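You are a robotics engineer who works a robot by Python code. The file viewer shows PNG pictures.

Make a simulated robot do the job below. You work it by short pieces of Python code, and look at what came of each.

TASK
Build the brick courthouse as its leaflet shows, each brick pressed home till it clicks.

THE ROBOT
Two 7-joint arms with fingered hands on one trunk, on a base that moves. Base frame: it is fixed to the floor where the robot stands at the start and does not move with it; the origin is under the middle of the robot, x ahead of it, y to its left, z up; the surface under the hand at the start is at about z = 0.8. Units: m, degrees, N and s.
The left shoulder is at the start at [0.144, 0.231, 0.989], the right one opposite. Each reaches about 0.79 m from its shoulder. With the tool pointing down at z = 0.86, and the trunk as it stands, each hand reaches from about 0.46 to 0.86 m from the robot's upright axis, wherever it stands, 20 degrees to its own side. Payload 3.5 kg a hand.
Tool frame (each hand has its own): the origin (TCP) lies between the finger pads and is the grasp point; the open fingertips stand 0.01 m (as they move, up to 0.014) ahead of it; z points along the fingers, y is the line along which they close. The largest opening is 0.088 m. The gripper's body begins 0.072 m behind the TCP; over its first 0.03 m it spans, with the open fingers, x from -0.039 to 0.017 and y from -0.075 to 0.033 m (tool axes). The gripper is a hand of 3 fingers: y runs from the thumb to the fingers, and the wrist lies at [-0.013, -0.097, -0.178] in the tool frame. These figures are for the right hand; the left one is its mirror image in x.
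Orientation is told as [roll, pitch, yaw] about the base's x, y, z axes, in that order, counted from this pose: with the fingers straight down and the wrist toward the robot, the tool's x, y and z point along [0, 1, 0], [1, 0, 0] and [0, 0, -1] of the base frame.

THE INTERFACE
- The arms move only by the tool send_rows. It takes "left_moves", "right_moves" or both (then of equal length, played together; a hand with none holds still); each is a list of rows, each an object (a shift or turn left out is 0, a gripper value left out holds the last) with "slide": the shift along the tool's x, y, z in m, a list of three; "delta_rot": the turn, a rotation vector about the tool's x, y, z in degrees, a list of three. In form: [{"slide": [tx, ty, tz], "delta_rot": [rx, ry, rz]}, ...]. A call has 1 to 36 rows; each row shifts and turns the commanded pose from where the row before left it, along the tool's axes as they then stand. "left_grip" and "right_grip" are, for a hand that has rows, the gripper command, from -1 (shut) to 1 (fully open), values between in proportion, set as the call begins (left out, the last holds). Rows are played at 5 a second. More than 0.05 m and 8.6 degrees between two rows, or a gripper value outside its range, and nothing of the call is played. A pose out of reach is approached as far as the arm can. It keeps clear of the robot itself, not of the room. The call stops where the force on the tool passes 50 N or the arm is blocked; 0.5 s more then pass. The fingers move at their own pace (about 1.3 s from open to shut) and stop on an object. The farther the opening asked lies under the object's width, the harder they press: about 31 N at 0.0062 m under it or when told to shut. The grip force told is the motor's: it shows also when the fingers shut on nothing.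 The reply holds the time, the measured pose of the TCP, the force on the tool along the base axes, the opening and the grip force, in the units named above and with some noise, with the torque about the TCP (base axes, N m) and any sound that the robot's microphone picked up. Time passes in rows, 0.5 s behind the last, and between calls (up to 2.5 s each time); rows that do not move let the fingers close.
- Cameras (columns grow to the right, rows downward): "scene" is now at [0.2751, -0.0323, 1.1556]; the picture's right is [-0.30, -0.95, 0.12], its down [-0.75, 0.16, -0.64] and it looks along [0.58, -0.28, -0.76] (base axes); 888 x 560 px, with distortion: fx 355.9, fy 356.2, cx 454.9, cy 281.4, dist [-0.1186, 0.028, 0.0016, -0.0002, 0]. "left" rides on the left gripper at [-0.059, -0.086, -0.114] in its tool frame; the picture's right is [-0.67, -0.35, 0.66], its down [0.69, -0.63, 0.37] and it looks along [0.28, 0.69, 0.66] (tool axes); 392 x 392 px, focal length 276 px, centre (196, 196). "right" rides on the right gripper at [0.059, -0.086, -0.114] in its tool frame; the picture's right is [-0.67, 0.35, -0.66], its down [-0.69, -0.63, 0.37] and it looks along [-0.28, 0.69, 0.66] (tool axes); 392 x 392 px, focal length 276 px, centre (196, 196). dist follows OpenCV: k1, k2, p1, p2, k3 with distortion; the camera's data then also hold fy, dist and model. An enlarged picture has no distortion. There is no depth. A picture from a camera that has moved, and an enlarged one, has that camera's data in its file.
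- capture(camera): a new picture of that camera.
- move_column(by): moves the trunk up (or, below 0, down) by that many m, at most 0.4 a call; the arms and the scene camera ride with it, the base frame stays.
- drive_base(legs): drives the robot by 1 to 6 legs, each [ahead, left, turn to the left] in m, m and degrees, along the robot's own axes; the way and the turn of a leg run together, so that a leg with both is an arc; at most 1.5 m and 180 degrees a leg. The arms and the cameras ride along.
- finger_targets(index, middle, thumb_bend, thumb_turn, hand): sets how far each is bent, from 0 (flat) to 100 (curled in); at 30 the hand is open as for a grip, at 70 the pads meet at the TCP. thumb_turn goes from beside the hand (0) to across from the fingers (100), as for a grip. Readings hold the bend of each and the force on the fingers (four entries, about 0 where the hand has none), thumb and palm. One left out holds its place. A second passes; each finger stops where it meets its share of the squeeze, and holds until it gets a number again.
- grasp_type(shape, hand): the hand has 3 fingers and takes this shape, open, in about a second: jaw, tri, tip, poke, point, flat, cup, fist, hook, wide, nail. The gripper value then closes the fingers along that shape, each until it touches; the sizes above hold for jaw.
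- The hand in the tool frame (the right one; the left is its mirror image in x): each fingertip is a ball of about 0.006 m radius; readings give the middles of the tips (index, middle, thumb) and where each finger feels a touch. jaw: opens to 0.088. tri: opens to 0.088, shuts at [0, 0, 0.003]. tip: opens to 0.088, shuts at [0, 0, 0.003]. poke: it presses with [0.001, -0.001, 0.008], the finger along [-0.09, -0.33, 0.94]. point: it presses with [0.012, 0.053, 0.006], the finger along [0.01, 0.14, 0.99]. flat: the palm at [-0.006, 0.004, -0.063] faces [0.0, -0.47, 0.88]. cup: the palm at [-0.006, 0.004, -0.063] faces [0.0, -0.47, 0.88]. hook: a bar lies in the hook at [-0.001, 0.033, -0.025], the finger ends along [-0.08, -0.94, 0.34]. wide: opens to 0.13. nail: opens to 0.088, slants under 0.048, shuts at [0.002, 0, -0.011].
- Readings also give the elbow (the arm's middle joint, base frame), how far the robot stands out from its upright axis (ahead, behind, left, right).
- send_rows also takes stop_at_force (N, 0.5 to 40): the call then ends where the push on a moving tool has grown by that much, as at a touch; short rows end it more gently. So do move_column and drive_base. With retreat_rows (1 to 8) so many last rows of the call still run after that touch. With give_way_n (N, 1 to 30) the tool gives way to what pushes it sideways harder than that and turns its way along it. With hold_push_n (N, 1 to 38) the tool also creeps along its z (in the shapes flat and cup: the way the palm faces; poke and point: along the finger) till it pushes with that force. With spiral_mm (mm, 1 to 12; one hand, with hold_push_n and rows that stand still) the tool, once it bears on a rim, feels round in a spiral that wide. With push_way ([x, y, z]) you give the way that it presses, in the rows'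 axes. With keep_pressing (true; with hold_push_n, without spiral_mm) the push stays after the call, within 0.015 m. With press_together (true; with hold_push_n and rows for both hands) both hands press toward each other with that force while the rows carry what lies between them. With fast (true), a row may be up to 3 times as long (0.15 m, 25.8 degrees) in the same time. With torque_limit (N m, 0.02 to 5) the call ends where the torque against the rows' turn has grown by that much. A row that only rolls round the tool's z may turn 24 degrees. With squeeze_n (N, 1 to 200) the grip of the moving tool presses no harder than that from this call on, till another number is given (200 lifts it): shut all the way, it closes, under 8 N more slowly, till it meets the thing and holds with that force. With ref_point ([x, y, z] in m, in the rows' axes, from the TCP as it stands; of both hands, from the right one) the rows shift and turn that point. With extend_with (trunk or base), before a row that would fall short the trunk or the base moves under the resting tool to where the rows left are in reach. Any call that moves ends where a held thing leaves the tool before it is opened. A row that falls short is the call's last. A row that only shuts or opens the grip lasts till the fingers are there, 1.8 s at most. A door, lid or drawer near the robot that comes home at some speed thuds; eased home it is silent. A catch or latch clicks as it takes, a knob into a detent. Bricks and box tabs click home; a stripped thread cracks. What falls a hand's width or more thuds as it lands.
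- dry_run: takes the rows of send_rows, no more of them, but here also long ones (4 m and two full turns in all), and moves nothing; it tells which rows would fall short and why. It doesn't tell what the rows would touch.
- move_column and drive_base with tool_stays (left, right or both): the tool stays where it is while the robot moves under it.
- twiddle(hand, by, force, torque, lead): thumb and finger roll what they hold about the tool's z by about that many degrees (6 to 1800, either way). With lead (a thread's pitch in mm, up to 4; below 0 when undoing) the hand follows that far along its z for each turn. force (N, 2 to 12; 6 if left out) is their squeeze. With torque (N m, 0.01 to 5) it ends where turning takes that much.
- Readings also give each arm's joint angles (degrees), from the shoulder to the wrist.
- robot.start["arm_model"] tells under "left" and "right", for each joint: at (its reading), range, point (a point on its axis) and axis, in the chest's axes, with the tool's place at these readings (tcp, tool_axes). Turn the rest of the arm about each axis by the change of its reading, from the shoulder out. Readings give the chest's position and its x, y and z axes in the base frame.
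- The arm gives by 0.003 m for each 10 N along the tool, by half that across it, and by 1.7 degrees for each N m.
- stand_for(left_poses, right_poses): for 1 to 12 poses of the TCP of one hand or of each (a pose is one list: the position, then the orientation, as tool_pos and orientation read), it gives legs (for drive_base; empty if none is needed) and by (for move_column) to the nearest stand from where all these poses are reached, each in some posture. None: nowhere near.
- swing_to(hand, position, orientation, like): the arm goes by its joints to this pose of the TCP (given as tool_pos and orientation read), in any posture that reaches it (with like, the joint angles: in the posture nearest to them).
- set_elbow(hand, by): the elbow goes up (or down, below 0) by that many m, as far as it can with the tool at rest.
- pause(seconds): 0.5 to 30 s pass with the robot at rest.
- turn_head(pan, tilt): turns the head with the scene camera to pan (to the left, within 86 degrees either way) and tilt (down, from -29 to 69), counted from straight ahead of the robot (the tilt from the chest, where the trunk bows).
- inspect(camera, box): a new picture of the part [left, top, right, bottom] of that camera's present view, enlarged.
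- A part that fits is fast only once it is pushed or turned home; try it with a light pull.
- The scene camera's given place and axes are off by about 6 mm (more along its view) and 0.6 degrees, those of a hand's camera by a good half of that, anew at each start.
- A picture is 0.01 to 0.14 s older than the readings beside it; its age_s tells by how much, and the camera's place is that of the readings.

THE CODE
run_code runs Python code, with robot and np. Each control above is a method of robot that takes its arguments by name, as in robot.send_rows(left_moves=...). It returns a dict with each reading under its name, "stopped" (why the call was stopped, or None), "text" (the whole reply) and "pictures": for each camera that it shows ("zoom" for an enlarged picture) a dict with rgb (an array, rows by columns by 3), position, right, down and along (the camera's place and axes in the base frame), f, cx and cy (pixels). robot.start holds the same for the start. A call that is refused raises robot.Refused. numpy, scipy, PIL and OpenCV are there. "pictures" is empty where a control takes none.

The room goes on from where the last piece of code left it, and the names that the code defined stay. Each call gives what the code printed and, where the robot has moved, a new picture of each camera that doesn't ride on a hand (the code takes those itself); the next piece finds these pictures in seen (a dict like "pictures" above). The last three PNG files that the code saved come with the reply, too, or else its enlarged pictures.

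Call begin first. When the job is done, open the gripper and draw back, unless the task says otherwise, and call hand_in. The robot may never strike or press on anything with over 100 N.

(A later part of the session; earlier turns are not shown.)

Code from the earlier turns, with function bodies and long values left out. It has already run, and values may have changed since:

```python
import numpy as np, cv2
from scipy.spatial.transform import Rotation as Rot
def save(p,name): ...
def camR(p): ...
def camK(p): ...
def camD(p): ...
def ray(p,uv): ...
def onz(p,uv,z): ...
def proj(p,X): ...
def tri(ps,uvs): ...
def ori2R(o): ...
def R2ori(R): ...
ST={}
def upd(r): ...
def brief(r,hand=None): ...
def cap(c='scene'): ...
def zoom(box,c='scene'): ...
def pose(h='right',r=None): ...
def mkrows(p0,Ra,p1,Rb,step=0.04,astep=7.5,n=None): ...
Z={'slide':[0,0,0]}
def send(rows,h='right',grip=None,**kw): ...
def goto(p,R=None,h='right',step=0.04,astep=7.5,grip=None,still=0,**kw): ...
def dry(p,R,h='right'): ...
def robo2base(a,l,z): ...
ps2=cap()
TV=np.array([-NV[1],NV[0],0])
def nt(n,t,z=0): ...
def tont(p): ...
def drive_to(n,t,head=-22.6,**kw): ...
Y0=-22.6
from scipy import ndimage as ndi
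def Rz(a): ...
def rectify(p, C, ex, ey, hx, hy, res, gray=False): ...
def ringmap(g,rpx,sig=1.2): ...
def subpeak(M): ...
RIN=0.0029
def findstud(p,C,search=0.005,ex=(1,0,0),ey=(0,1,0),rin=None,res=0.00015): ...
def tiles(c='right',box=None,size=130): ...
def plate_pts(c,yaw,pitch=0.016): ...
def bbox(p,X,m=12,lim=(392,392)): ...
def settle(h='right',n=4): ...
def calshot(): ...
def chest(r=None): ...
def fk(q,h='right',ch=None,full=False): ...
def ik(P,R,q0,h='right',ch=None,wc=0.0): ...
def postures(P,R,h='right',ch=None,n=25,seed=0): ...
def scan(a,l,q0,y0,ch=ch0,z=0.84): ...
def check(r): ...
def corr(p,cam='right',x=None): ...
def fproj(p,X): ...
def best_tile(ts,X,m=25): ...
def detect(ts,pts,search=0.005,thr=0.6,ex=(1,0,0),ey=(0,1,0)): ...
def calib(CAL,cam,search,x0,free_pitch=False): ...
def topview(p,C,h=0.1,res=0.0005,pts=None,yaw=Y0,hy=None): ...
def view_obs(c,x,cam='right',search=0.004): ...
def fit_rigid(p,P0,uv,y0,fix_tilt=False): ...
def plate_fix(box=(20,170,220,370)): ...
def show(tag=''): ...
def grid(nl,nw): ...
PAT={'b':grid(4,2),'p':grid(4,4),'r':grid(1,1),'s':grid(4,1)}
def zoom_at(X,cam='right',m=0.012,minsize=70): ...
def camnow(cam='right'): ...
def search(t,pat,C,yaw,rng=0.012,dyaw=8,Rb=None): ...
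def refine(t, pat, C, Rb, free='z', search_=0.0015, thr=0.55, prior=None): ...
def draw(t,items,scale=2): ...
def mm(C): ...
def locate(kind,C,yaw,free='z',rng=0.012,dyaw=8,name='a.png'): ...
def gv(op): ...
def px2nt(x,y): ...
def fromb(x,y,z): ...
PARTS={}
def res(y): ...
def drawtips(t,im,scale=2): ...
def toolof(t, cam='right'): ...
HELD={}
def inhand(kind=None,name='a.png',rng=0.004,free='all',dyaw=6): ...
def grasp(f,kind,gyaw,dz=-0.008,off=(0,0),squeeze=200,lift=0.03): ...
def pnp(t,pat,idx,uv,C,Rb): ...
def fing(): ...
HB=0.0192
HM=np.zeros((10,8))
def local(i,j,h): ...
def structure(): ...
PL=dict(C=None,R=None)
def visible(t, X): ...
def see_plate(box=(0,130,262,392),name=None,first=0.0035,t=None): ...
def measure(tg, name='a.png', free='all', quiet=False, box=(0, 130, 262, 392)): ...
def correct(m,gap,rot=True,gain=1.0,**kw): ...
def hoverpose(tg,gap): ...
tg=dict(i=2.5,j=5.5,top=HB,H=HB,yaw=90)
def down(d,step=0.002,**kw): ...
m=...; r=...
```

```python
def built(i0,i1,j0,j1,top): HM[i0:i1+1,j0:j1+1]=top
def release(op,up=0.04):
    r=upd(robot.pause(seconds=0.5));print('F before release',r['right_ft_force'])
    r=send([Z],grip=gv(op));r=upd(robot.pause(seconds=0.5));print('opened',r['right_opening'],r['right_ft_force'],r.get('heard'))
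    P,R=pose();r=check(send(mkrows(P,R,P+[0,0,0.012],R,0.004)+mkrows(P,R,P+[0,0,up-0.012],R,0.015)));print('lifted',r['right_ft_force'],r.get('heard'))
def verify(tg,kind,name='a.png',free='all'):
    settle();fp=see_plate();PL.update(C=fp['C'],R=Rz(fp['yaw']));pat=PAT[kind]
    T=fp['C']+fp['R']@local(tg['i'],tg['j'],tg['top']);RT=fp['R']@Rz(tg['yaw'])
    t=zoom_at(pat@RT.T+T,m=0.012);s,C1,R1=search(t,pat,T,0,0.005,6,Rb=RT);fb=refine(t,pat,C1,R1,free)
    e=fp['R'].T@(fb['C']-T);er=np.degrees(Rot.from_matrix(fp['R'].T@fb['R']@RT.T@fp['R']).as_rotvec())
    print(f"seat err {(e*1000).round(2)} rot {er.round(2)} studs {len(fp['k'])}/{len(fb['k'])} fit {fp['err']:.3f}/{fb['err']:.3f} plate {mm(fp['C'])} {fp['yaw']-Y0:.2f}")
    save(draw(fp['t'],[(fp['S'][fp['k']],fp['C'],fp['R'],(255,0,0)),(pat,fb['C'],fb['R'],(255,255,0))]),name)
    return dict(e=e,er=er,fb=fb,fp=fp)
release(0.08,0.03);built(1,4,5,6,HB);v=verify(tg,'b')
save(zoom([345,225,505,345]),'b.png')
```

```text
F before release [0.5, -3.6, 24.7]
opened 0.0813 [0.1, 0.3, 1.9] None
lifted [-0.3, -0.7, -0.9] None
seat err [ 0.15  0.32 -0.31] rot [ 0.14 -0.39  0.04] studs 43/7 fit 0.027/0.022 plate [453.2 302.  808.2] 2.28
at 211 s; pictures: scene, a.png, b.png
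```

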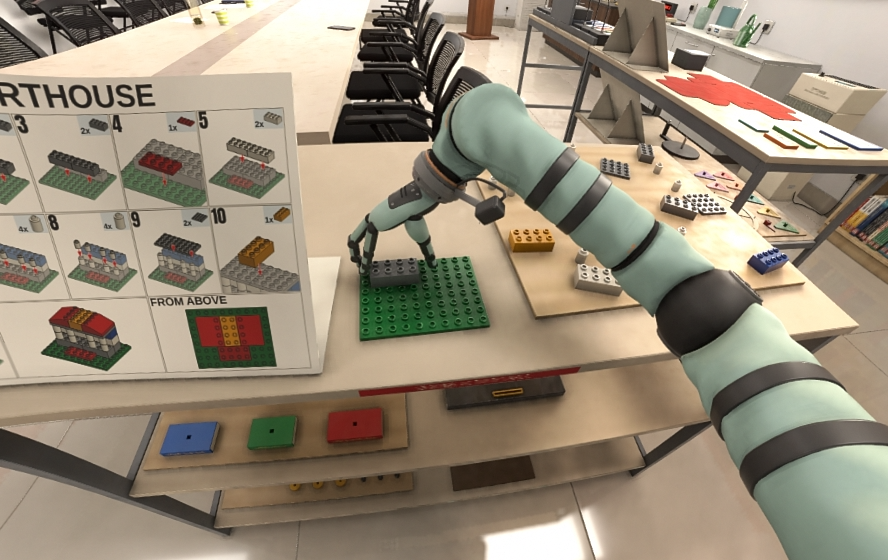

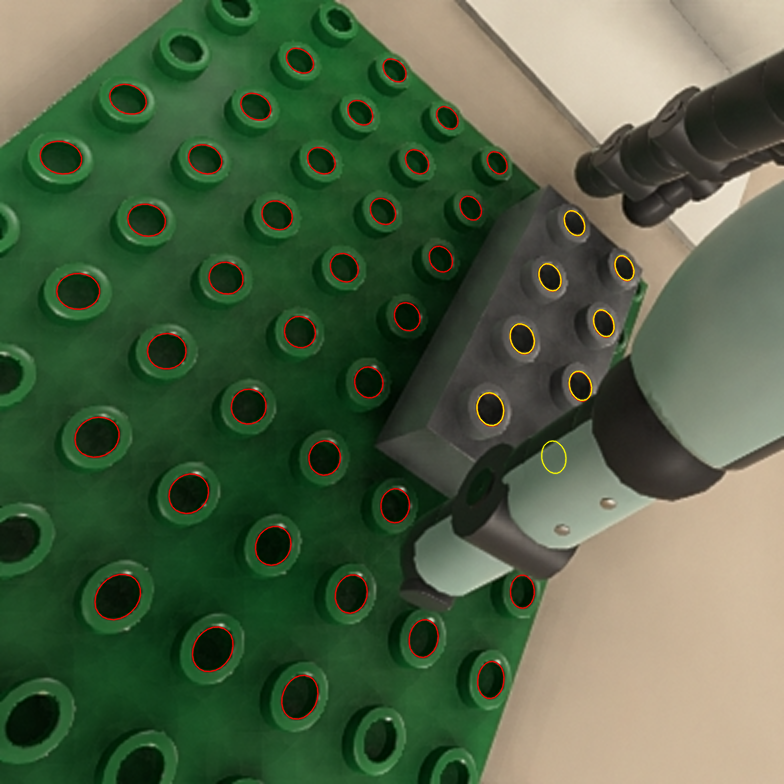

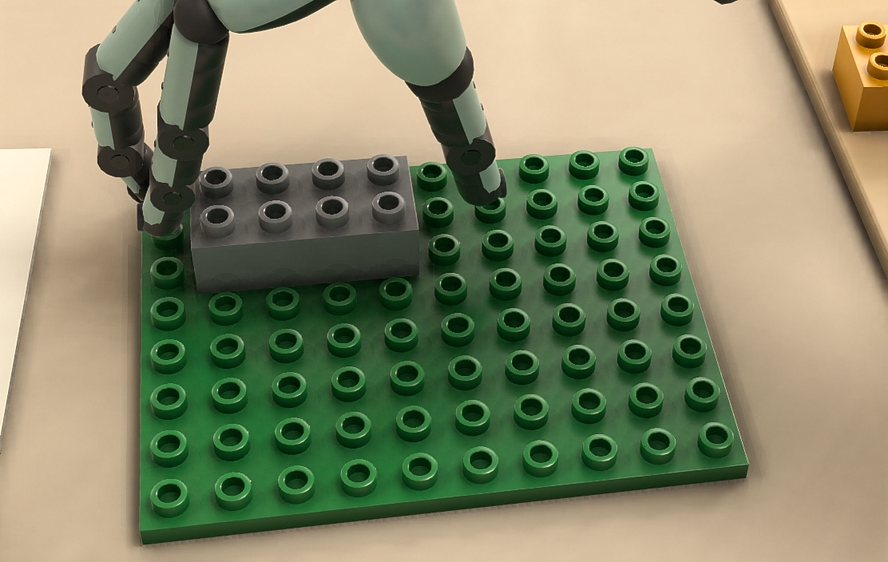

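```python
print([ (z,(tont(onz(corr(ps2,'scene'),(400,512),z))[0]+0.082).round(3)) for z in (0.15,0.25,0.35,0.5)])
def up_to(z=0.91):
    P,R=pose()
    if P[2]<z-0.003: check(goto([P[0],P[1],z]))
def visit(nm,gyaw_rel,op,l=-0.12,a=0.62,nmax=0.0,zt=0.91,free='z',hover=0.035):
    g=PARTS[nm];n_,t_=tont(g['C']);up_to(zt)
    drive_to(min(nmax,n_-a),t_-l)
    Rt=ori2R([0,0,g['yaw']+gyaw_rel])
    check(goto([g['C'][0],g['C'][1],pose()[0][2]],Rt,grip=gv(op)));check(goto([g['C'][0],g['C'][1],0.829+hover],Rt));settle();print(ST['right_joint angles'])
    return locate(g['kind'],g['C']+[0,0,0.003],g['yaw'],free)
def close(squeeze=200,want=None):
    want=want or min(squeeze,31)*0.75
    r=send([Z]*3,grip=-1,squeeze_n=squeeze)
    for k in range(8):
        r=upd(robot.pause(seconds=0.5))
        if r['right_grip_force']>want: break
    r=upd(robot.pause(seconds=0.5));print('closed',k,r['right_opening'],r['right_grip_force'],r['right_ft_force'])
def grasp(f,kind,gyaw_rel,dz=-0.009,off=(0,0),squeeze=200,lift=0.03,free='all'):
    C=f['C'];Rt=ori2R([0,0,f['yaw']+gyaw_rel]);G=C+f['R']@np.array([off[0],off[1],0])+[0,0,dz]
    check(goto([G[0],G[1],C[2]+0.016],Rt));settle()
    f2=locate(kind,C,f['yaw'],'z' if kind in 'bp' else 'xy',rng=0.004,dyaw=3);C=f2['C'];G=C+f2['R']@np.array([off[0],off[1],0])+[0,0,dz]
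    Rt=ori2R([0,0,f2['yaw']+gyaw_rel]);P,R=toolof(f2['t'])
    r=check(send(mkrows(P,R,[G[0],G[1],P[2]-0.004],Rt,0.01)));r=check(goto(G,Rt,step=0.006,stop_at_force=5)); P,_=pose(); print('at',mm(P),'want',mm(G))
    close(squeeze)
    P,R=pose();HELD.update(kind=kind,c=R.T@(C-P),R=R.T@f2['R'])
    r=check(goto(P+[0,0,lift],step=0.008)); fing()
    return inhand(rng=0.006,dyaw=10,free=free)
f=visit('G1',90,0.052)
```

```text
[(0.15, np.float64(0.28)), (0.25, np.float64(0.265)), (0.35, np.float64(0.251)), (0.5, np.float64(0.23))]
base n,t [0.0019 0.2072] -22.1 None
[97.7, 48.9, -50.9, 74.1, 93.0, -84.1, 44.2]
part [740.5  86.3 830.2] yaw -64.33 n 7 err 0.024 0.12 score 5.0
at 218 s; pictures: scene, a.png
```

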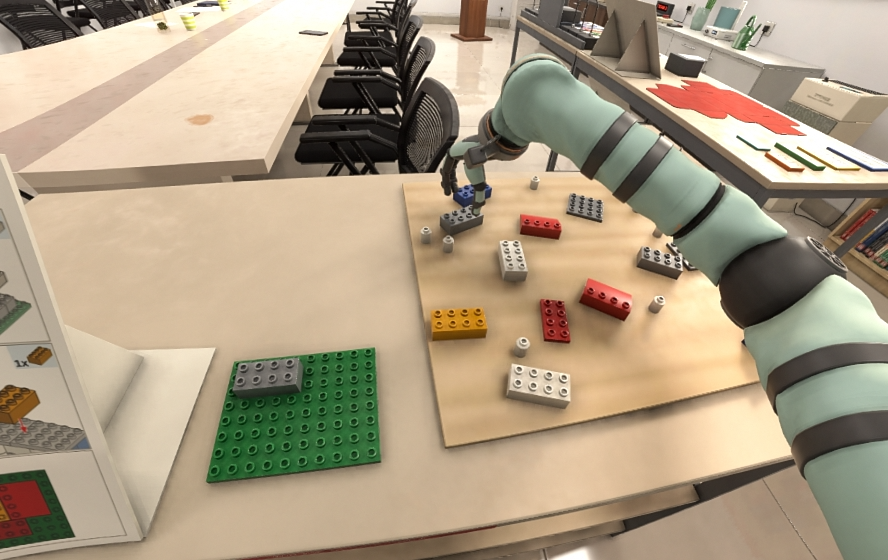

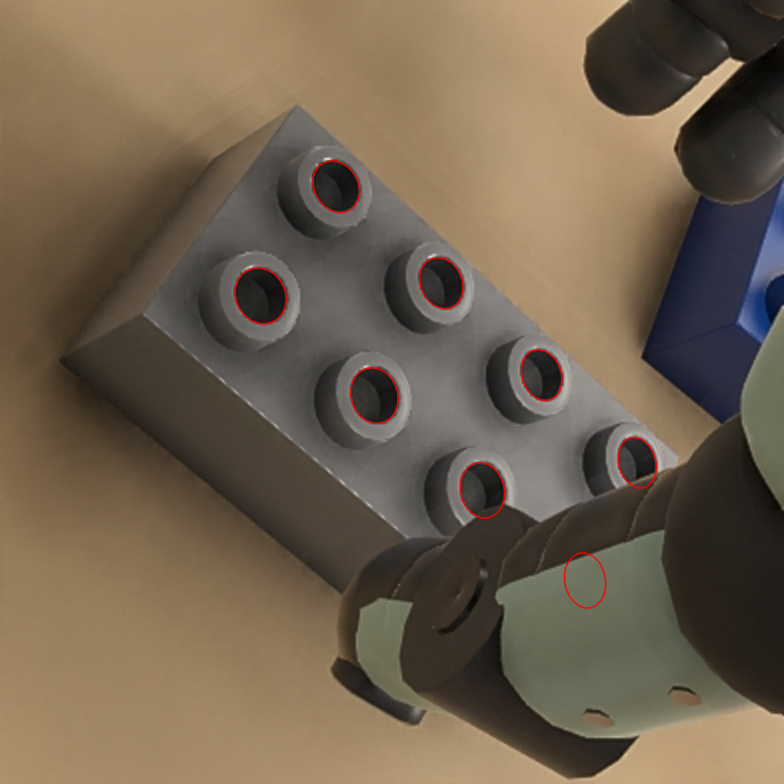

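```python
fh=grasp(f,'b',90)
def tgyaw(tg,tool_yaw):
    # choose the symmetric yaw of the part that puts the tool nearest tool_yaw
    best=None
    for a in tg.get('sym',(0,180)):
        R=PL['R']@Rz(tg['yaw']+a)@HELD['R'].T;d=abs((R2ori(R)[2]-Y0-tool_yaw+180)%360-180)
        if best is None or d<best[0]: best=(d,tg['yaw']+a)
    tg['yaw']=best[1]
def carry(tg,tool_yaw,zt=0.91,base=(-0.14,0.35),gap=0.014):
    up_to(zt);tgyaw(tg,tool_yaw)
    # bring the hand to its travel place, 0.6 ahead and 0.12 right
    P1,R1=hoverpose(tg,gap);check(goto(robo2base(0.61,-0.12,max(zt,pose()[0][2])),R1))
    drive_to(*base)
    check(goto([P1[0],P1[1],pose()[0][2]],R1));check(goto(P1+[0,0,0.012],R1));check(goto(P1,R1,step=0.006));settle();print(ST['right_joint angles'])
    return measure(tg)
def align(tg,m,gap=0.0075,tol=0.0005,rtol=0.7,n=5,**kw):
    for k in range(n):
        r=correct(m,gap,stop_at_force=5)
        if r['stopped']: brief(r,'right')
        settle();m=measure(tg,**kw)
        if r['stopped'] or (np.abs(m['e'][:2]).max()<tol and np.abs(m['er']).max()<rtol): break
    return m
tg=dict(i=6.5,j=5.5,top=HB,H=HB,yaw=90)
m=carry(tg,0,gap=0.03)
```

```text
part [741.3  86.7 828.8] yaw -64.34 n 7 err 0.031 0.15 score 5.01
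at [740.9  87.4 820.2] want [741.3  86.7 819.8]
closed 0 0.0079 31.2 [-0.3, 0.3, 2.2]
   tips [[7.4, 8.1, 3.7], [-8.3, 14.6, 4.8], [-12.0, -17.5, 1.4]] forces [15.7, 19.1, 0.1, 0.0, 34.2, 0.0] open 0.0065 gf 31.3 ['right_touch: [[0.0066, 0.009, 0.0041], [-0.0068, 0.0144, 0.0054], [-0.012, -0.0179, 0.0008]]']
in hand c [-4.09  1.8  -6.39] tilt [0.09 0.15] yaw -61.22 n 1 err 0.0 0.0
base n,t [-0.1379  0.3527] -22.1 None
[103.6, 52.7, -64.7, 104.3, 90.6, -104.5, 108.2]
err n,t,z [-1.37  4.7  30.18] rot [-0.08 -0.32 -1.09] | hand c [-2.3  1.1 -6.4] | studs 34/1 fit 0.020/0.000 plate [454.6 299.8 809.2] 2.24 F [0.1, 0.5, -0.1]
at 235 s; pictures: scene, a.png
```

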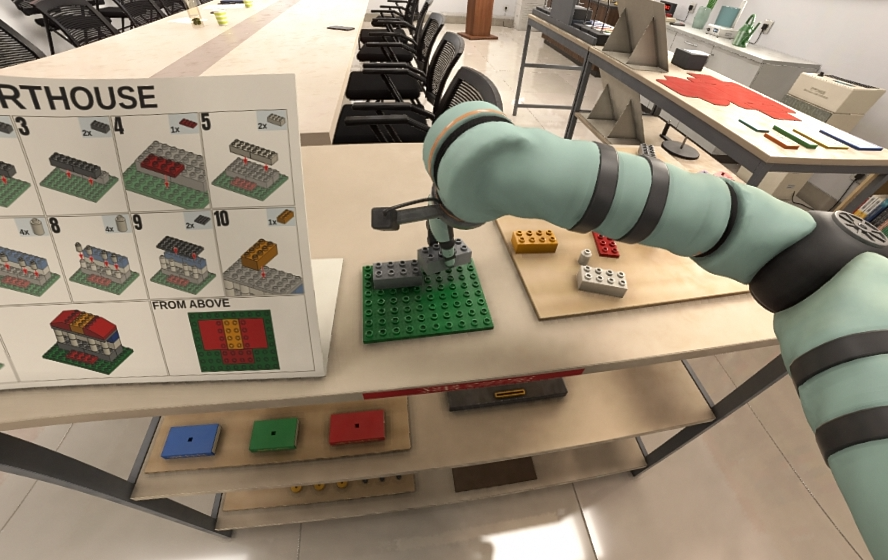

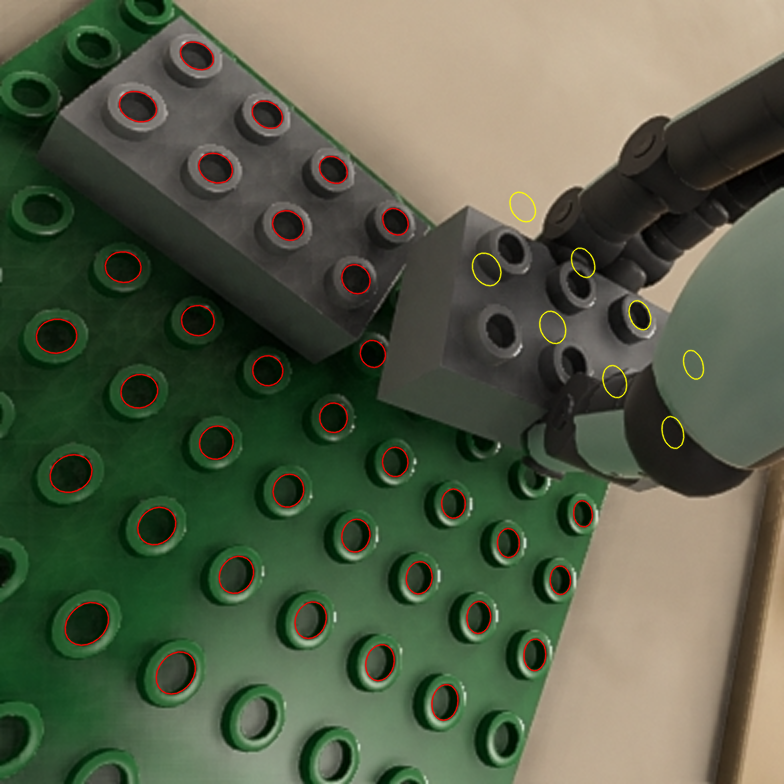

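```python
t=m['fp']['t'];P,R=toolof(t)
# pattern index: a*2+b, x along the length, y across
print(PAT['b']*1000, (R@HELD['R'])[:,0]@TV)
pr=proj(t,PAT['b']@(R@HELD['R']).T+P+R@HELD['c'])*2;print(pr.round(0))
```

```text
[[-24.  -8.   0.]
 [-24.   8.   0.]
 [ -8.  -8.   0.]
 [ -8.   8.   0.]
 [  8.  -8.   0.]
 [  8.   8.   0.]
 [ 24.  -8.   0.]
 [ 24.   8.   0.]] -0.9997973410353449
[[487. 269.]
 [523. 207.]
 [553. 327.]
 [583. 263.]
 [615. 381.]
 [640. 315.]
 [673. 432.]
 [694. 365.]]
at 235 s; pictures: none, as the robot has not moved
```

```python
C1,R1,e=pnp(t,PAT['b'],[0,1,2,3,5],np.array([(499,329),(510,248),(572,364),(577,285),(639,314)])/2,P+R@HELD['c'],R@HELD['R']);print(e.round(1))
HELD.update(c=R.T@(C1-P),R=R.T@R1);fh=inhand();fing();save(zoom([395,205,495,295]),'b.png')
```

```text
[-0.   0.5 -0.1  0.1  0.  -0.5  0.3 -0.7 -0.2  0.7]
in hand c [-5.84  0.07 -6.17] tilt [ 3.96 -1.84] yaw -70.82 n 5 err 0.02 0.11
   tips [[8.2, 8.2, 3.9], [-5.9, 13.0, 3.9], [-10.4, -18.0, 2.4]] forces [17.0, 18.1, 0.0, 0.0, 35.0, 0.0] open 0.0058 gf 31.4 ['right_touch: [[0.0082, 0.0086, 0.0039], [-0.0065, 0.0145, 0.0037], [-0.0101, -0.0185, 0.0023]]']
at 235 s; pictures: a.png, b.png
```

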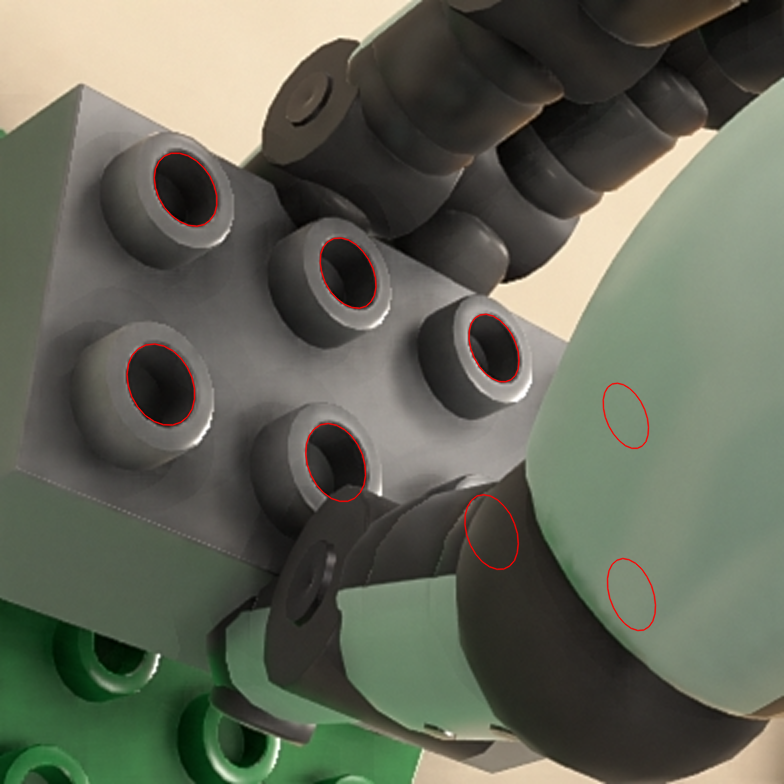

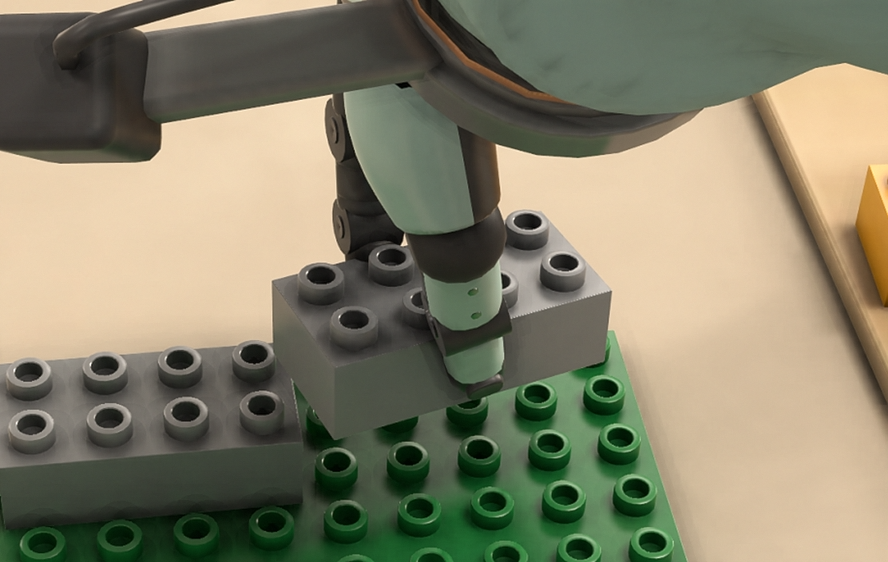

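```python
def putdown(C,yaw,op):
    R1=Rz(yaw)@HELD['R'].T;P1=C-R1@HELD['c']
    check(goto([P1[0],P1[1],pose()[0][2]],R1));check(goto(P1+[0,0,0.008],R1))
    r=down(0.014,0.002,stop_at_force=3);print(mm(pose()[0]),mm(P1),r['stopped'])
    release(op,0.03);settle()
putdown(nt(0.585,0.25,0.822),Y0-70,0.052)
f=locate('b',nt(0.585,0.25,0.822),Y0-70)
fh=grasp(f,'b',90,squeeze=12,dz=-0.009)
```

```text
[585.4 253.6 814.2] [585.5 255.9 815.9] stopped in row 7 (right hand): the force on the tool changed by as much as was asked; the commanded pose now lies on the row's line, as far along as the tool got
F before release [0.2, -0.4, -0.5]
opened 0.0548 [0.1, 1.1, 0.8] None
lifted [0.9, -0.1, -0.1] None
part [584.4 248.2 819.4] yaw -72.82 n 6 err 0.011 0.03 score 4.75
part [584.4 249.2 821.9] yaw -72.81 n 6 err 0.028 0.04 score 4.73
at [585.6 248.5 811.2] want [584.4 249.2 812.9]
closed 0 0.0243 11.9 [0.5, 0.3, 0.8]
   tips [[7.7, 15.9, 3.2], [-7.4, 15.2, 4.4], [0.6, -22.5, 2.3]] forces [5.3, 6.2, 0.0, 0.0, 11.5, 0.0] open 0.0243 gf 12.0 ['right_touch: [[0.0078, 0.0115, 0.0028], [-0.0068, 0.0126, 0.0031], [0.0006, -0.0199, 0.003]]']
in hand c [ 1.1  -1.72 -8.84] tilt [ 0.53 -0.1 ] yaw -73.82 n 5 err 0.011 0.02
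at 250 s; pictures: scene, a.png
```

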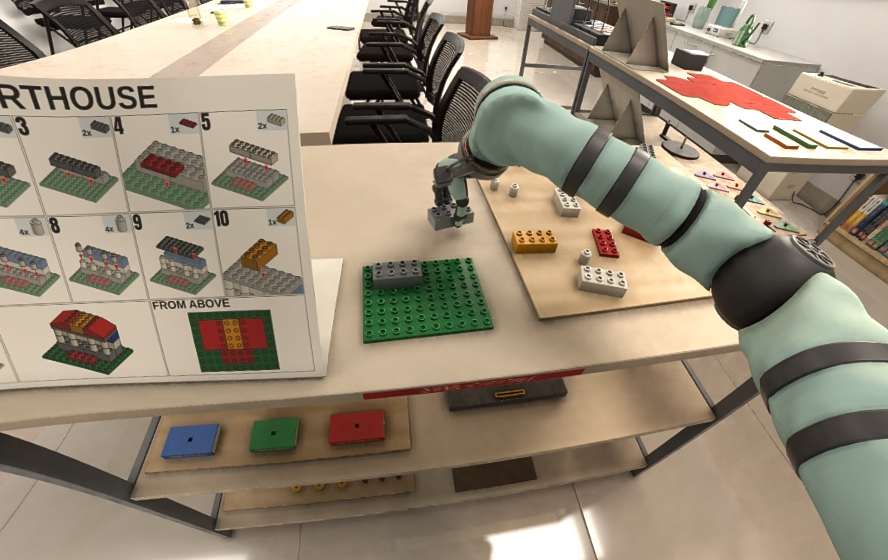

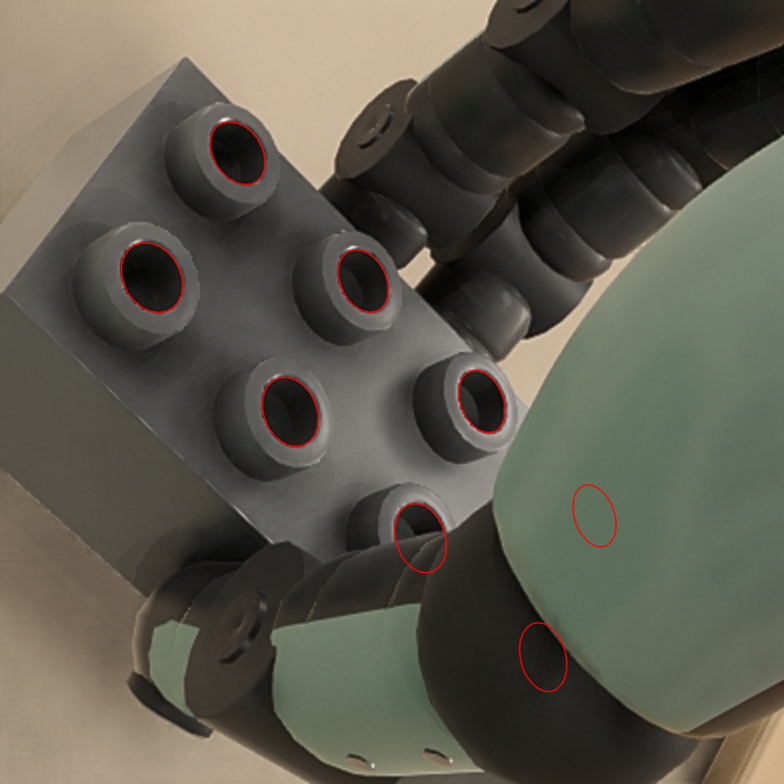

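```python
def correct(m,gap,off=(0,0),rot=True,gain=1.0,**kw):
    dR=m['RT']@m['fb']['R'].T if rot else np.eye(3)
    want=m['TB']+m['fp']['R']@np.array([off[0],off[1],gap]);P1=want+dR@(m['P']-m['B']);P1=m['P']+(P1-m['P'])*gain
    return send(mkrows(m['P'],m['R'],P1,dR@m['R'],0.006,4),**kw)
def align(tg,m,gap=0.0075,off=(0,0),tol=0.0005,rtol=0.8,n=5,rot=True,**kw):
    for k in range(n):
        r=correct(m,gap,off,rot,stop_at_force=4)
        if r['stopped']: print('  touch',r['right_ft_force'])
        settle();m=measure(tg,**kw)
        if r['stopped'] or (np.abs(m['e'][:2]-off).max()<tol and (not rot or np.abs(m['er']).max()<rtol)): break
    return m
def over(tg,tool_yaw,gap,zt=0.87):
    up_to(zt);tgyaw(tg,tool_yaw);P1,R1=hoverpose(tg,gap)
    check(goto([P1[0],P1[1],pose()[0][2]],R1));check(goto(P1,R1,step=0.01));settle();return measure(tg)
tg=dict(i=6.5,j=5.5,top=HB,H=HB,yaw=90)
m=over(tg,0,0.03)
m=align(tg,m,0.010,(0,-0.0025),tol=0.001,n=2)
m=align(tg,m,0.007,(0.0002,0.0))
```

```text
err n,t,z [-1.32  2.49 29.77] rot [0.02 0.09 2.2 ] | hand c [ 0.8 -1.6 -8.9] | studs 32/5 fit 0.021/0.006 plate [455.3 301.  809.3] 2.35 F [0.3, -0.2, -0.1]
err n,t,z [-0.54 -0.69 10.25] rot [ 2.07  0.41 -2.03] | hand c [ 1.  -1.7 -9. ] | studs 26/5 fit 0.033/0.002 plate [454.3 300.1 809.7] 2.34 F [-0.9, 0.4, 0.2]
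err n,t,z [ 0.22 -3.3  10.07] rot [-0.22  0.14  0.61] | hand c [ 0.5 -1.5 -8.8] | studs 25/5 fit 0.032/0.006 plate [454.2 300.5 809.5] 2.22 F [-0.5, 0.1, -0.1]
err n,t,z [0.69 0.03 6.99] rot [-0.17  0.19  0.78] | hand c [ 0.5 -1.5 -8.8] | studs 27/5 fit 0.032/0.012 plate [455.  301.3 808.5] 2.30 F [0.9, -0.4, 0.1]
at 259 s; pictures: scene, a.png
```

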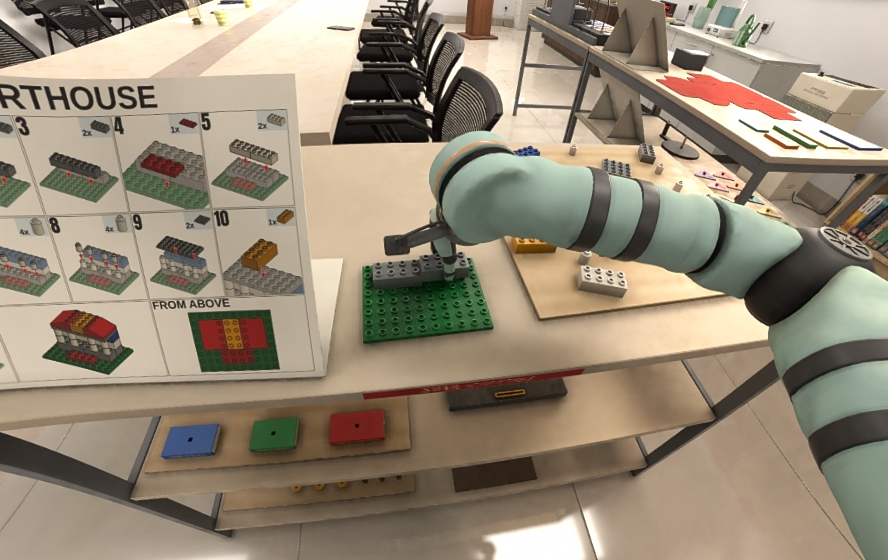

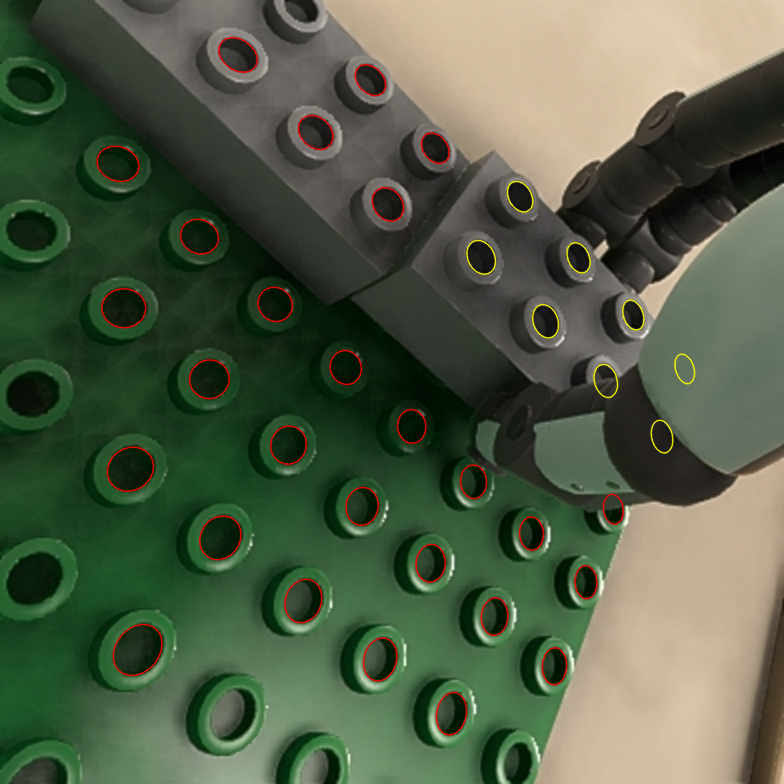

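```python
def heard(r): return r.get('heard')
def press(tg,Fs=(12,20,26,32),squeeze=None,**kw):
    for F in Fs:
        a={} if squeeze is None else dict(squeeze_n=squeeze)
        r=send([Z]*6,hold_push_n=F,**a);print('press',F,r['right_ft_force'],r['stopped'],'HEARD',heard(r));hd_=heard(r)
        m=measure(tg,**kw)
        if hd_ and 'click' in str(hd_): return m,True
        if np.abs(m['e'][:2]).max()>0.002 or np.abs(m['er']).max()>4: break
    return m,False
r=down(0.008,0.0015,stop_at_force=4);print(r['stopped'],r['right_ft_force']);m=measure(tg)
if m['e'][2]<0.0038 and np.abs(m['e'][:2]).max()<0.001:
    m,ok=press(tg,squeeze=20)
```

```text
stopped in row 6 (right hand): the force on the tool changed by as much as was asked; the commanded pose now lies on the row's line, as far along as the tool got [0.2, 0.1, 2.4]
err n,t,z [-0.04  0.11  3.57] rot [0.14 0.08 0.02] | hand c [ 0.6 -1.6 -9.1] | studs 24/5 fit 0.032/0.004 plate [455.6 300.6 808.5] 2.35 F [0.2, 0.1, 2.4]
press 12 [-1.0, -0.4, 12.2] None HEARD None
err n,t,z [0.02 0.07 3.28] rot [ 0.09  0.01 -0.  ] | hand c [  0.3  -1.7 -10.3] | studs 26/5 fit 0.027/0.006 plate [455.9 301.4 809.6] 2.40 F [-1.0, -0.4, 12.2]
press 20 [-1.3, 0.7, 19.1] None HEARD None
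err n,t,z [-0.13  0.13  3.36] rot [ 0.1   0.06 -0.04] | hand c [  0.4  -1.7 -10.6] | studs 25/5 fit 0.028/0.015 plate [456.  301.4 809.6] 2.41 F [-1.3, 0.7, 19.1]
press 26 [1.1, 0.2, 26.1] None HEARD None
err n,t,z [-0.05  0.06  3.21] rot [ 0.09  0.15 -0.07] | hand c [  0.3  -1.6 -10.7] | studs 25/5 fit 0.029/0.005 plate [455.6 301.6 808.6] 2.45 F [1.1, 0.2, 26.1]
press 32 [-0.4, 0.7, 32.5] None HEARD None
err n,t,z [-0.05  0.09  3.27] rot [ 0.13  0.14 -0.  ] | hand c [  0.1  -1.5 -10.9] | studs 26/5 fit 0.028/0.004 plate [455.7 301.6 808.7] 2.44 F [-0.4, 0.7, 32.5]
at 266 s; pictures: scene, a.png
```

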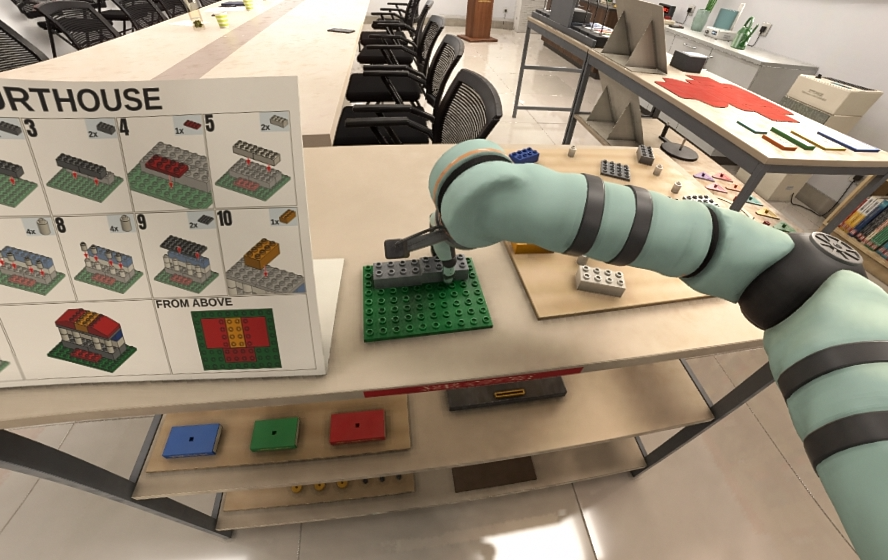

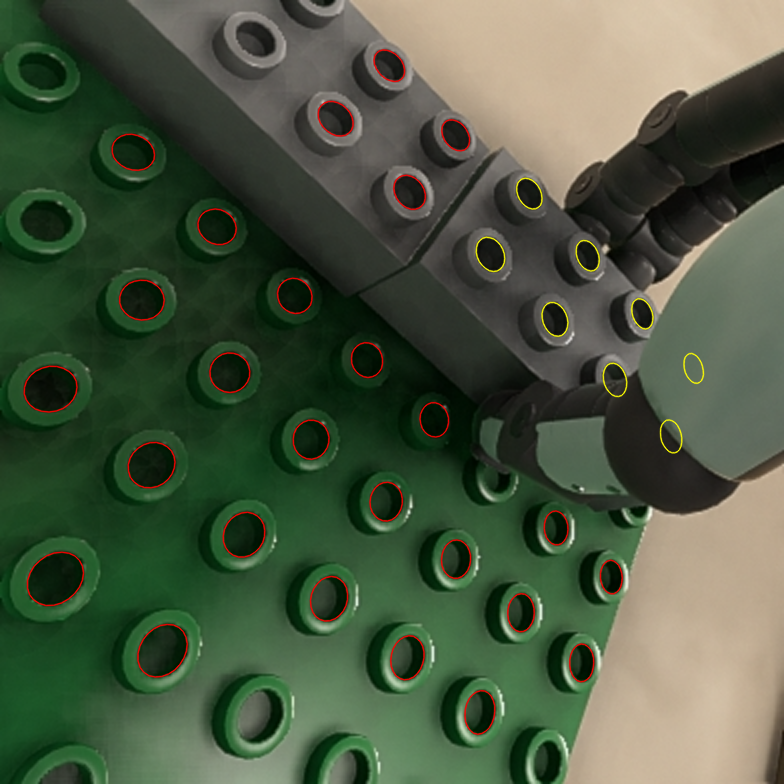

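```python
fing();m,ok=press(tg,(38,));fing();save(zoom([400,235,490,305]),'b.png')
```

```text
tips [[6.5, 15.3, 4.0], [-7.1, 15.5, 3.0], [-0.8, -22.6, 1.4]] forces [10.8, 12.1, 0.0, 0.1, 42.4, 0.0] open 0.0241 gf 20.0 ['right_touch: [[0.0071, 0.0122, 0.0034], [-0.0075, 0.0125, 0.0029], [-0.0021, -0.0224, 0.005]]']
press 38 [-1.1, -1.0, 37.1] None HEARD None
err n,t,z [-0.04  0.09  3.14] rot [ 0.16  0.25 -0.02] | hand c [ -0.2  -1.5 -11. ] | studs 26/5 fit 0.037/0.003 plate [455.6 300.9 808.5] 2.47 F [-1.1, -1.0, 37.1]
   tips [[6.5, 15.3, 4.0], [-7.1, 15.5, 3.0], [-0.8, -22.6, 1.4]] forces [12.1, 11.9, 0.0, 0.0, 46.2, 0.1] open 0.0245 gf 19.9 ['right_touch: [[0.0068, 0.0121, 0.0036], [-0.0066, 0.0129, 0.0023], [-0.0015, -0.0222, 0.0055]]']
at 267 s; pictures: scene, a.png, b.png
```

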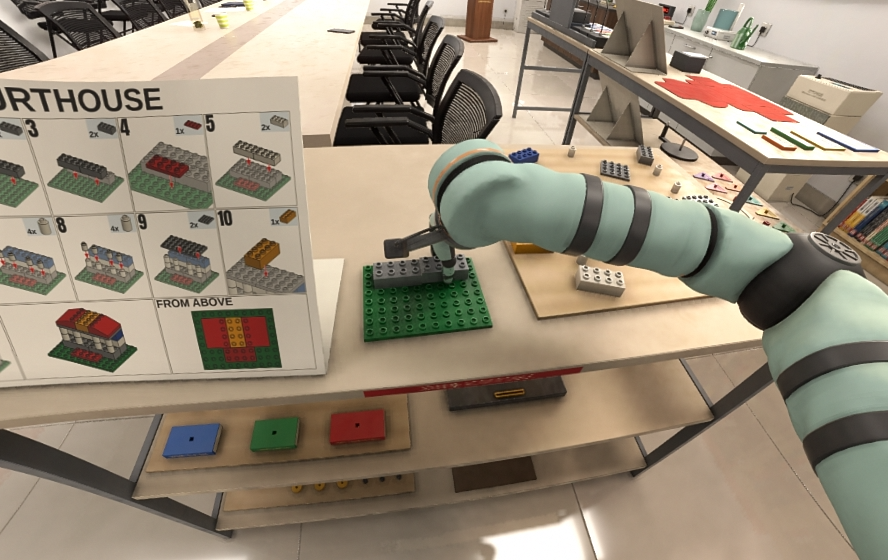

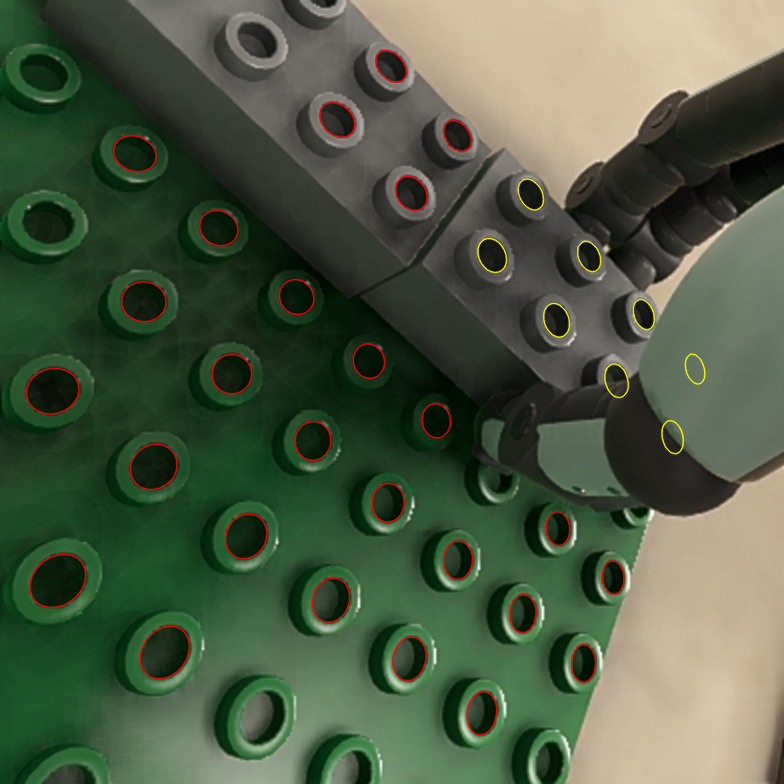

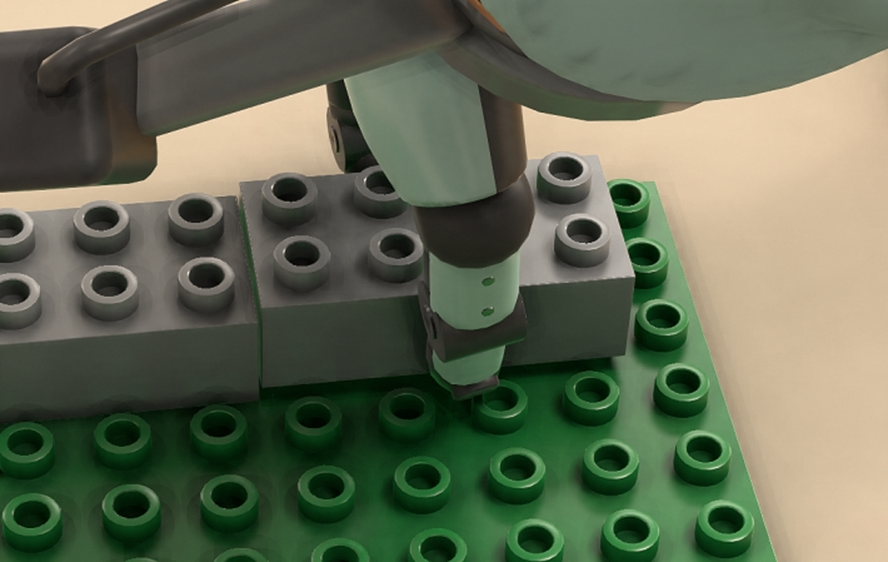

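```python
def ease(F=2):
    r=send([Z]*5,hold_push_n=F);print('eased',r['right_ft_force'],r['stopped']);return r
ease(3)
r=send([Z],grip=gv(0.044));upd(robot.pause(seconds=0.5));m=measure(tg)
P,R=m['P'],m['R'];G=m['fb']['C']-[0,0,0.0045];print(mm(P),mm(G))
r=send(mkrows(P,R,G,R,0.003));HELD['c']=np.array([0,0,-0.0045]);settle();m=measure(tg)
close(20);m=measure(tg);fing()
m,ok=press(tg,(20,26,32));fing()
```

```text
eased [0.8, 0.8, 1.3] None
err n,t,z [0.07 0.02 3.03] rot [ 0.14  0.28 -0.03] | hand c [  0.5  -1.5 -11.6] | studs 24/5 fit 0.032/0.007 plate [455.6 300.9 808.5] 2.41 F [-0.1, 1.6, 2.6]
[490.8 269.2 819. ] [489.1 270.2 826. ]
Traceback (most recent call last):
  File "code64", line 6, in <module>
    r=send(mkrows(P,R,G,R,0.003));HELD['c']=np.array([0,0,-0.0045]);settle();m=measure(tg)
                                                                               ~~~~~~~^^^^
TypeError: 'NoneType' object is not subscriptable
at 273 s; pictures: scene, a.png
```

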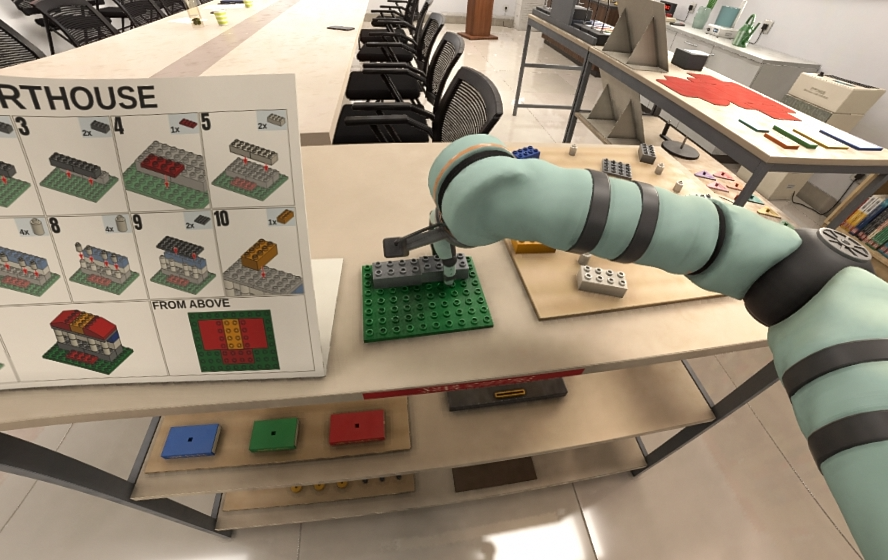

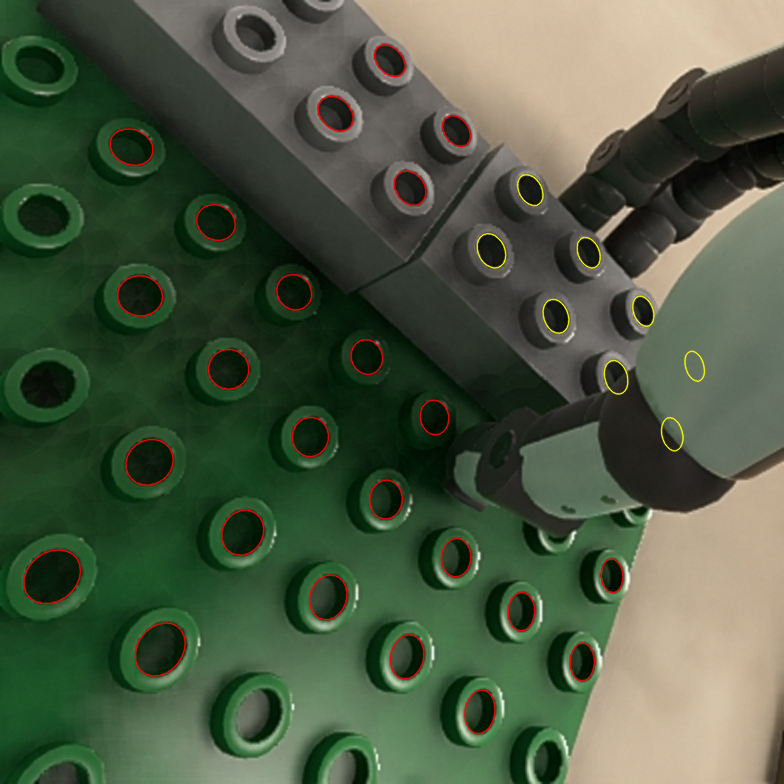

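```python
t=corr(zoom((0,130,262,392),'right'));P,R=toolof(t);print(mm(P),ST['right_ft_force'])
save(draw(t,[(structure(),PL['C'],PL['R'],(255,0,0)),(PAT['b'],P+R@HELD['c'],R@HELD['R'],(255,255,0))]),'a.png')
```

```text
[488.9 269.7 825.3] [-0.6, -0.4, 0.0]
at 273 s; pictures: a.png
```

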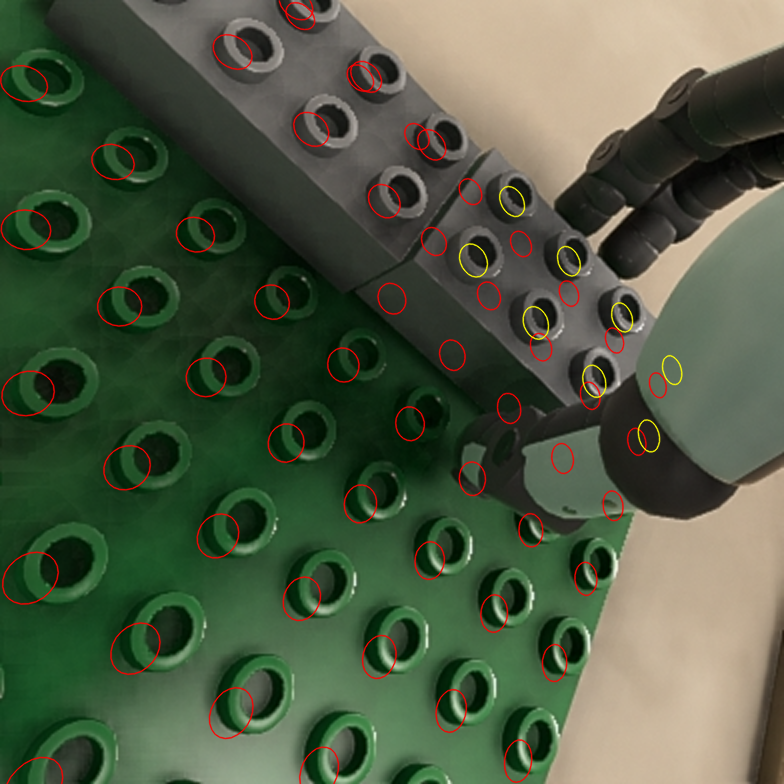

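```python
def coarse(t,S,C,Rb,rng=0.007,dyaw=2):
    res=0.0004;best=(-1,);k=int(rng/res);maps={}
    for h in np.unique(S[:,2]):
        g,ok=rectify(t,C+Rb[:,2]*h,Rb[:,0],Rb[:,1],0.092,0.092,res,True)
        M=np.maximum(ringmap(g,RIN/res,0.8),0)**2*ndi.minimum_filter(ok,size=15);maps[h]=ndi.maximum_filter(M,3)*0.5+M*0.5
    n=g.shape[0]//2
    for a in np.arange(-dyaw,dyaw+0.1,0.5):
        T=0
        for q,h in zip(S@Rz(a).T,S[:,2]):
            i=n-int(round(q[1]/res));j=n+int(round(q[0]/res));T=T+maps[h][i-k:i+k+1,j-k:j+k+1]
        i,j=np.unravel_index(np.argmax(T),T.shape)
        if T[i,j]>best[0]: best=(T[i,j],C+Rb[:,0]*(j-k)*res-Rb[:,1]*(i-k)*res,Rb@Rz(a))
    return best
def see_plate(box=(0,130,262,392),name=None,t=None,dyaw=2):
    t=t or corr(zoom(box,'right'));S=structure();S=S[visible(t,S)]
    s,C,R=coarse(t,S,PL['C'],PL['R'],dyaw=dyaw)
    f=refine(t,S,C,R,'all',0.0018,0.62,prior=[0.02,0.02,0.02,0.3,0.3,0.1])
    f=refine(t,S,f['C'],f['R'],'all',0.001,0.6,prior=[0.001,0.001,0.001,0.1,0.1,0.01])
    f['t']=t;f['S']=S
    if len(f['k'])>=10 and f['err']<0.06: PL.update(C=np.array([f['C'][0],f['C'][1],0.8088]),R=Rz(f['yaw']))
    if name: save(draw(t,[(S[f['k']],f['C'],f['R'],(255,0,0))]),name)
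    return f
m=measure(tg)
close(20);m=measure(tg);fing()
m,ok=press(tg,(20,26,32));fing()
```

```text
err n,t,z [0.04 0.05 3.14] rot [ 0.14  0.18 -0.01] | hand c [ 0.2  1.5 -6.2] | studs 27/6 fit 0.037/0.003 plate [456.5 300.7 809.4] 2.89 F [-0.6, -0.4, 0.0]
closed 0 0.0243 19.7 [0.0, -1.0, -0.2]
err n,t,z [-0.04  0.07  3.21] rot [ 0.14  0.2  -0.05] | hand c [-0.1  1.7 -6. ] | studs 30/5 fit 0.029/0.002 plate [456.8 300.2 809.4] 2.82 F [0.0, -1.0, -0.2]
   tips [[7.4, 18.6, 3.4], [-7.9, 19.1, 3.3], [-0.6, -20.0, 2.3]] forces [10.2, 8.7, 0.1, 0.0, 19.1, 0.0] open 0.0243 gf 19.7 ['right_touch: [[0.0074, 0.015, 0.0036], [-0.0089, 0.0154, 0.003], [0.0, -0.0165, 0.0024]]']
press 20 [-0.8, -0.1, 20.1] None HEARD None
err n,t,z [0.03 0.08 2.96] rot [ 0.05 -0.15  0.  ] | hand c [-0.4  1.6 -8. ] | studs 30/5 fit 0.028/0.007 plate [457.1 300.7 808.5] 2.79 F [-0.8, -0.1, 20.1]
press 26 [-0.1, -0.3, 24.1] None HEARD None
err n,t,z [-0.17  0.18  2.11] rot [ 1.69 -0.16 -0.02] | hand c [-0.9  1.2 -9.2] | studs 29/5 fit 0.033/0.007 plate [456.8 299.8 809.6] 2.81 F [-0.1, -0.3, 24.1]
press 32 [-0.1, 0.3, 30.3] None HEARD None
err n,t,z [-0.08  0.14  2.01] rot [ 1.72 -0.17 -0.04] | hand c [-1.1  1.3 -9.3] | studs 29/5 fit 0.031/0.005 plate [456.8 299.8 809.5] 2.80 F [-0.1, 0.3, 30.3]
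   tips [[7.4, 18.1, 3.0], [-7.2, 17.4, 1.6], [-0.6, -20.0, 2.3]] forces [13.9, 10.9, 0.0, 0.1, 32.7, 0.1] open 0.0261 gf 20.5 ['right_touch: [[0.0066, 0.0145, 0.0041], [-0.0078, 0.015, 0.0027], [-0.002, -0.0179, 0.0042]]']
at 280 s; pictures: scene, a.png
```

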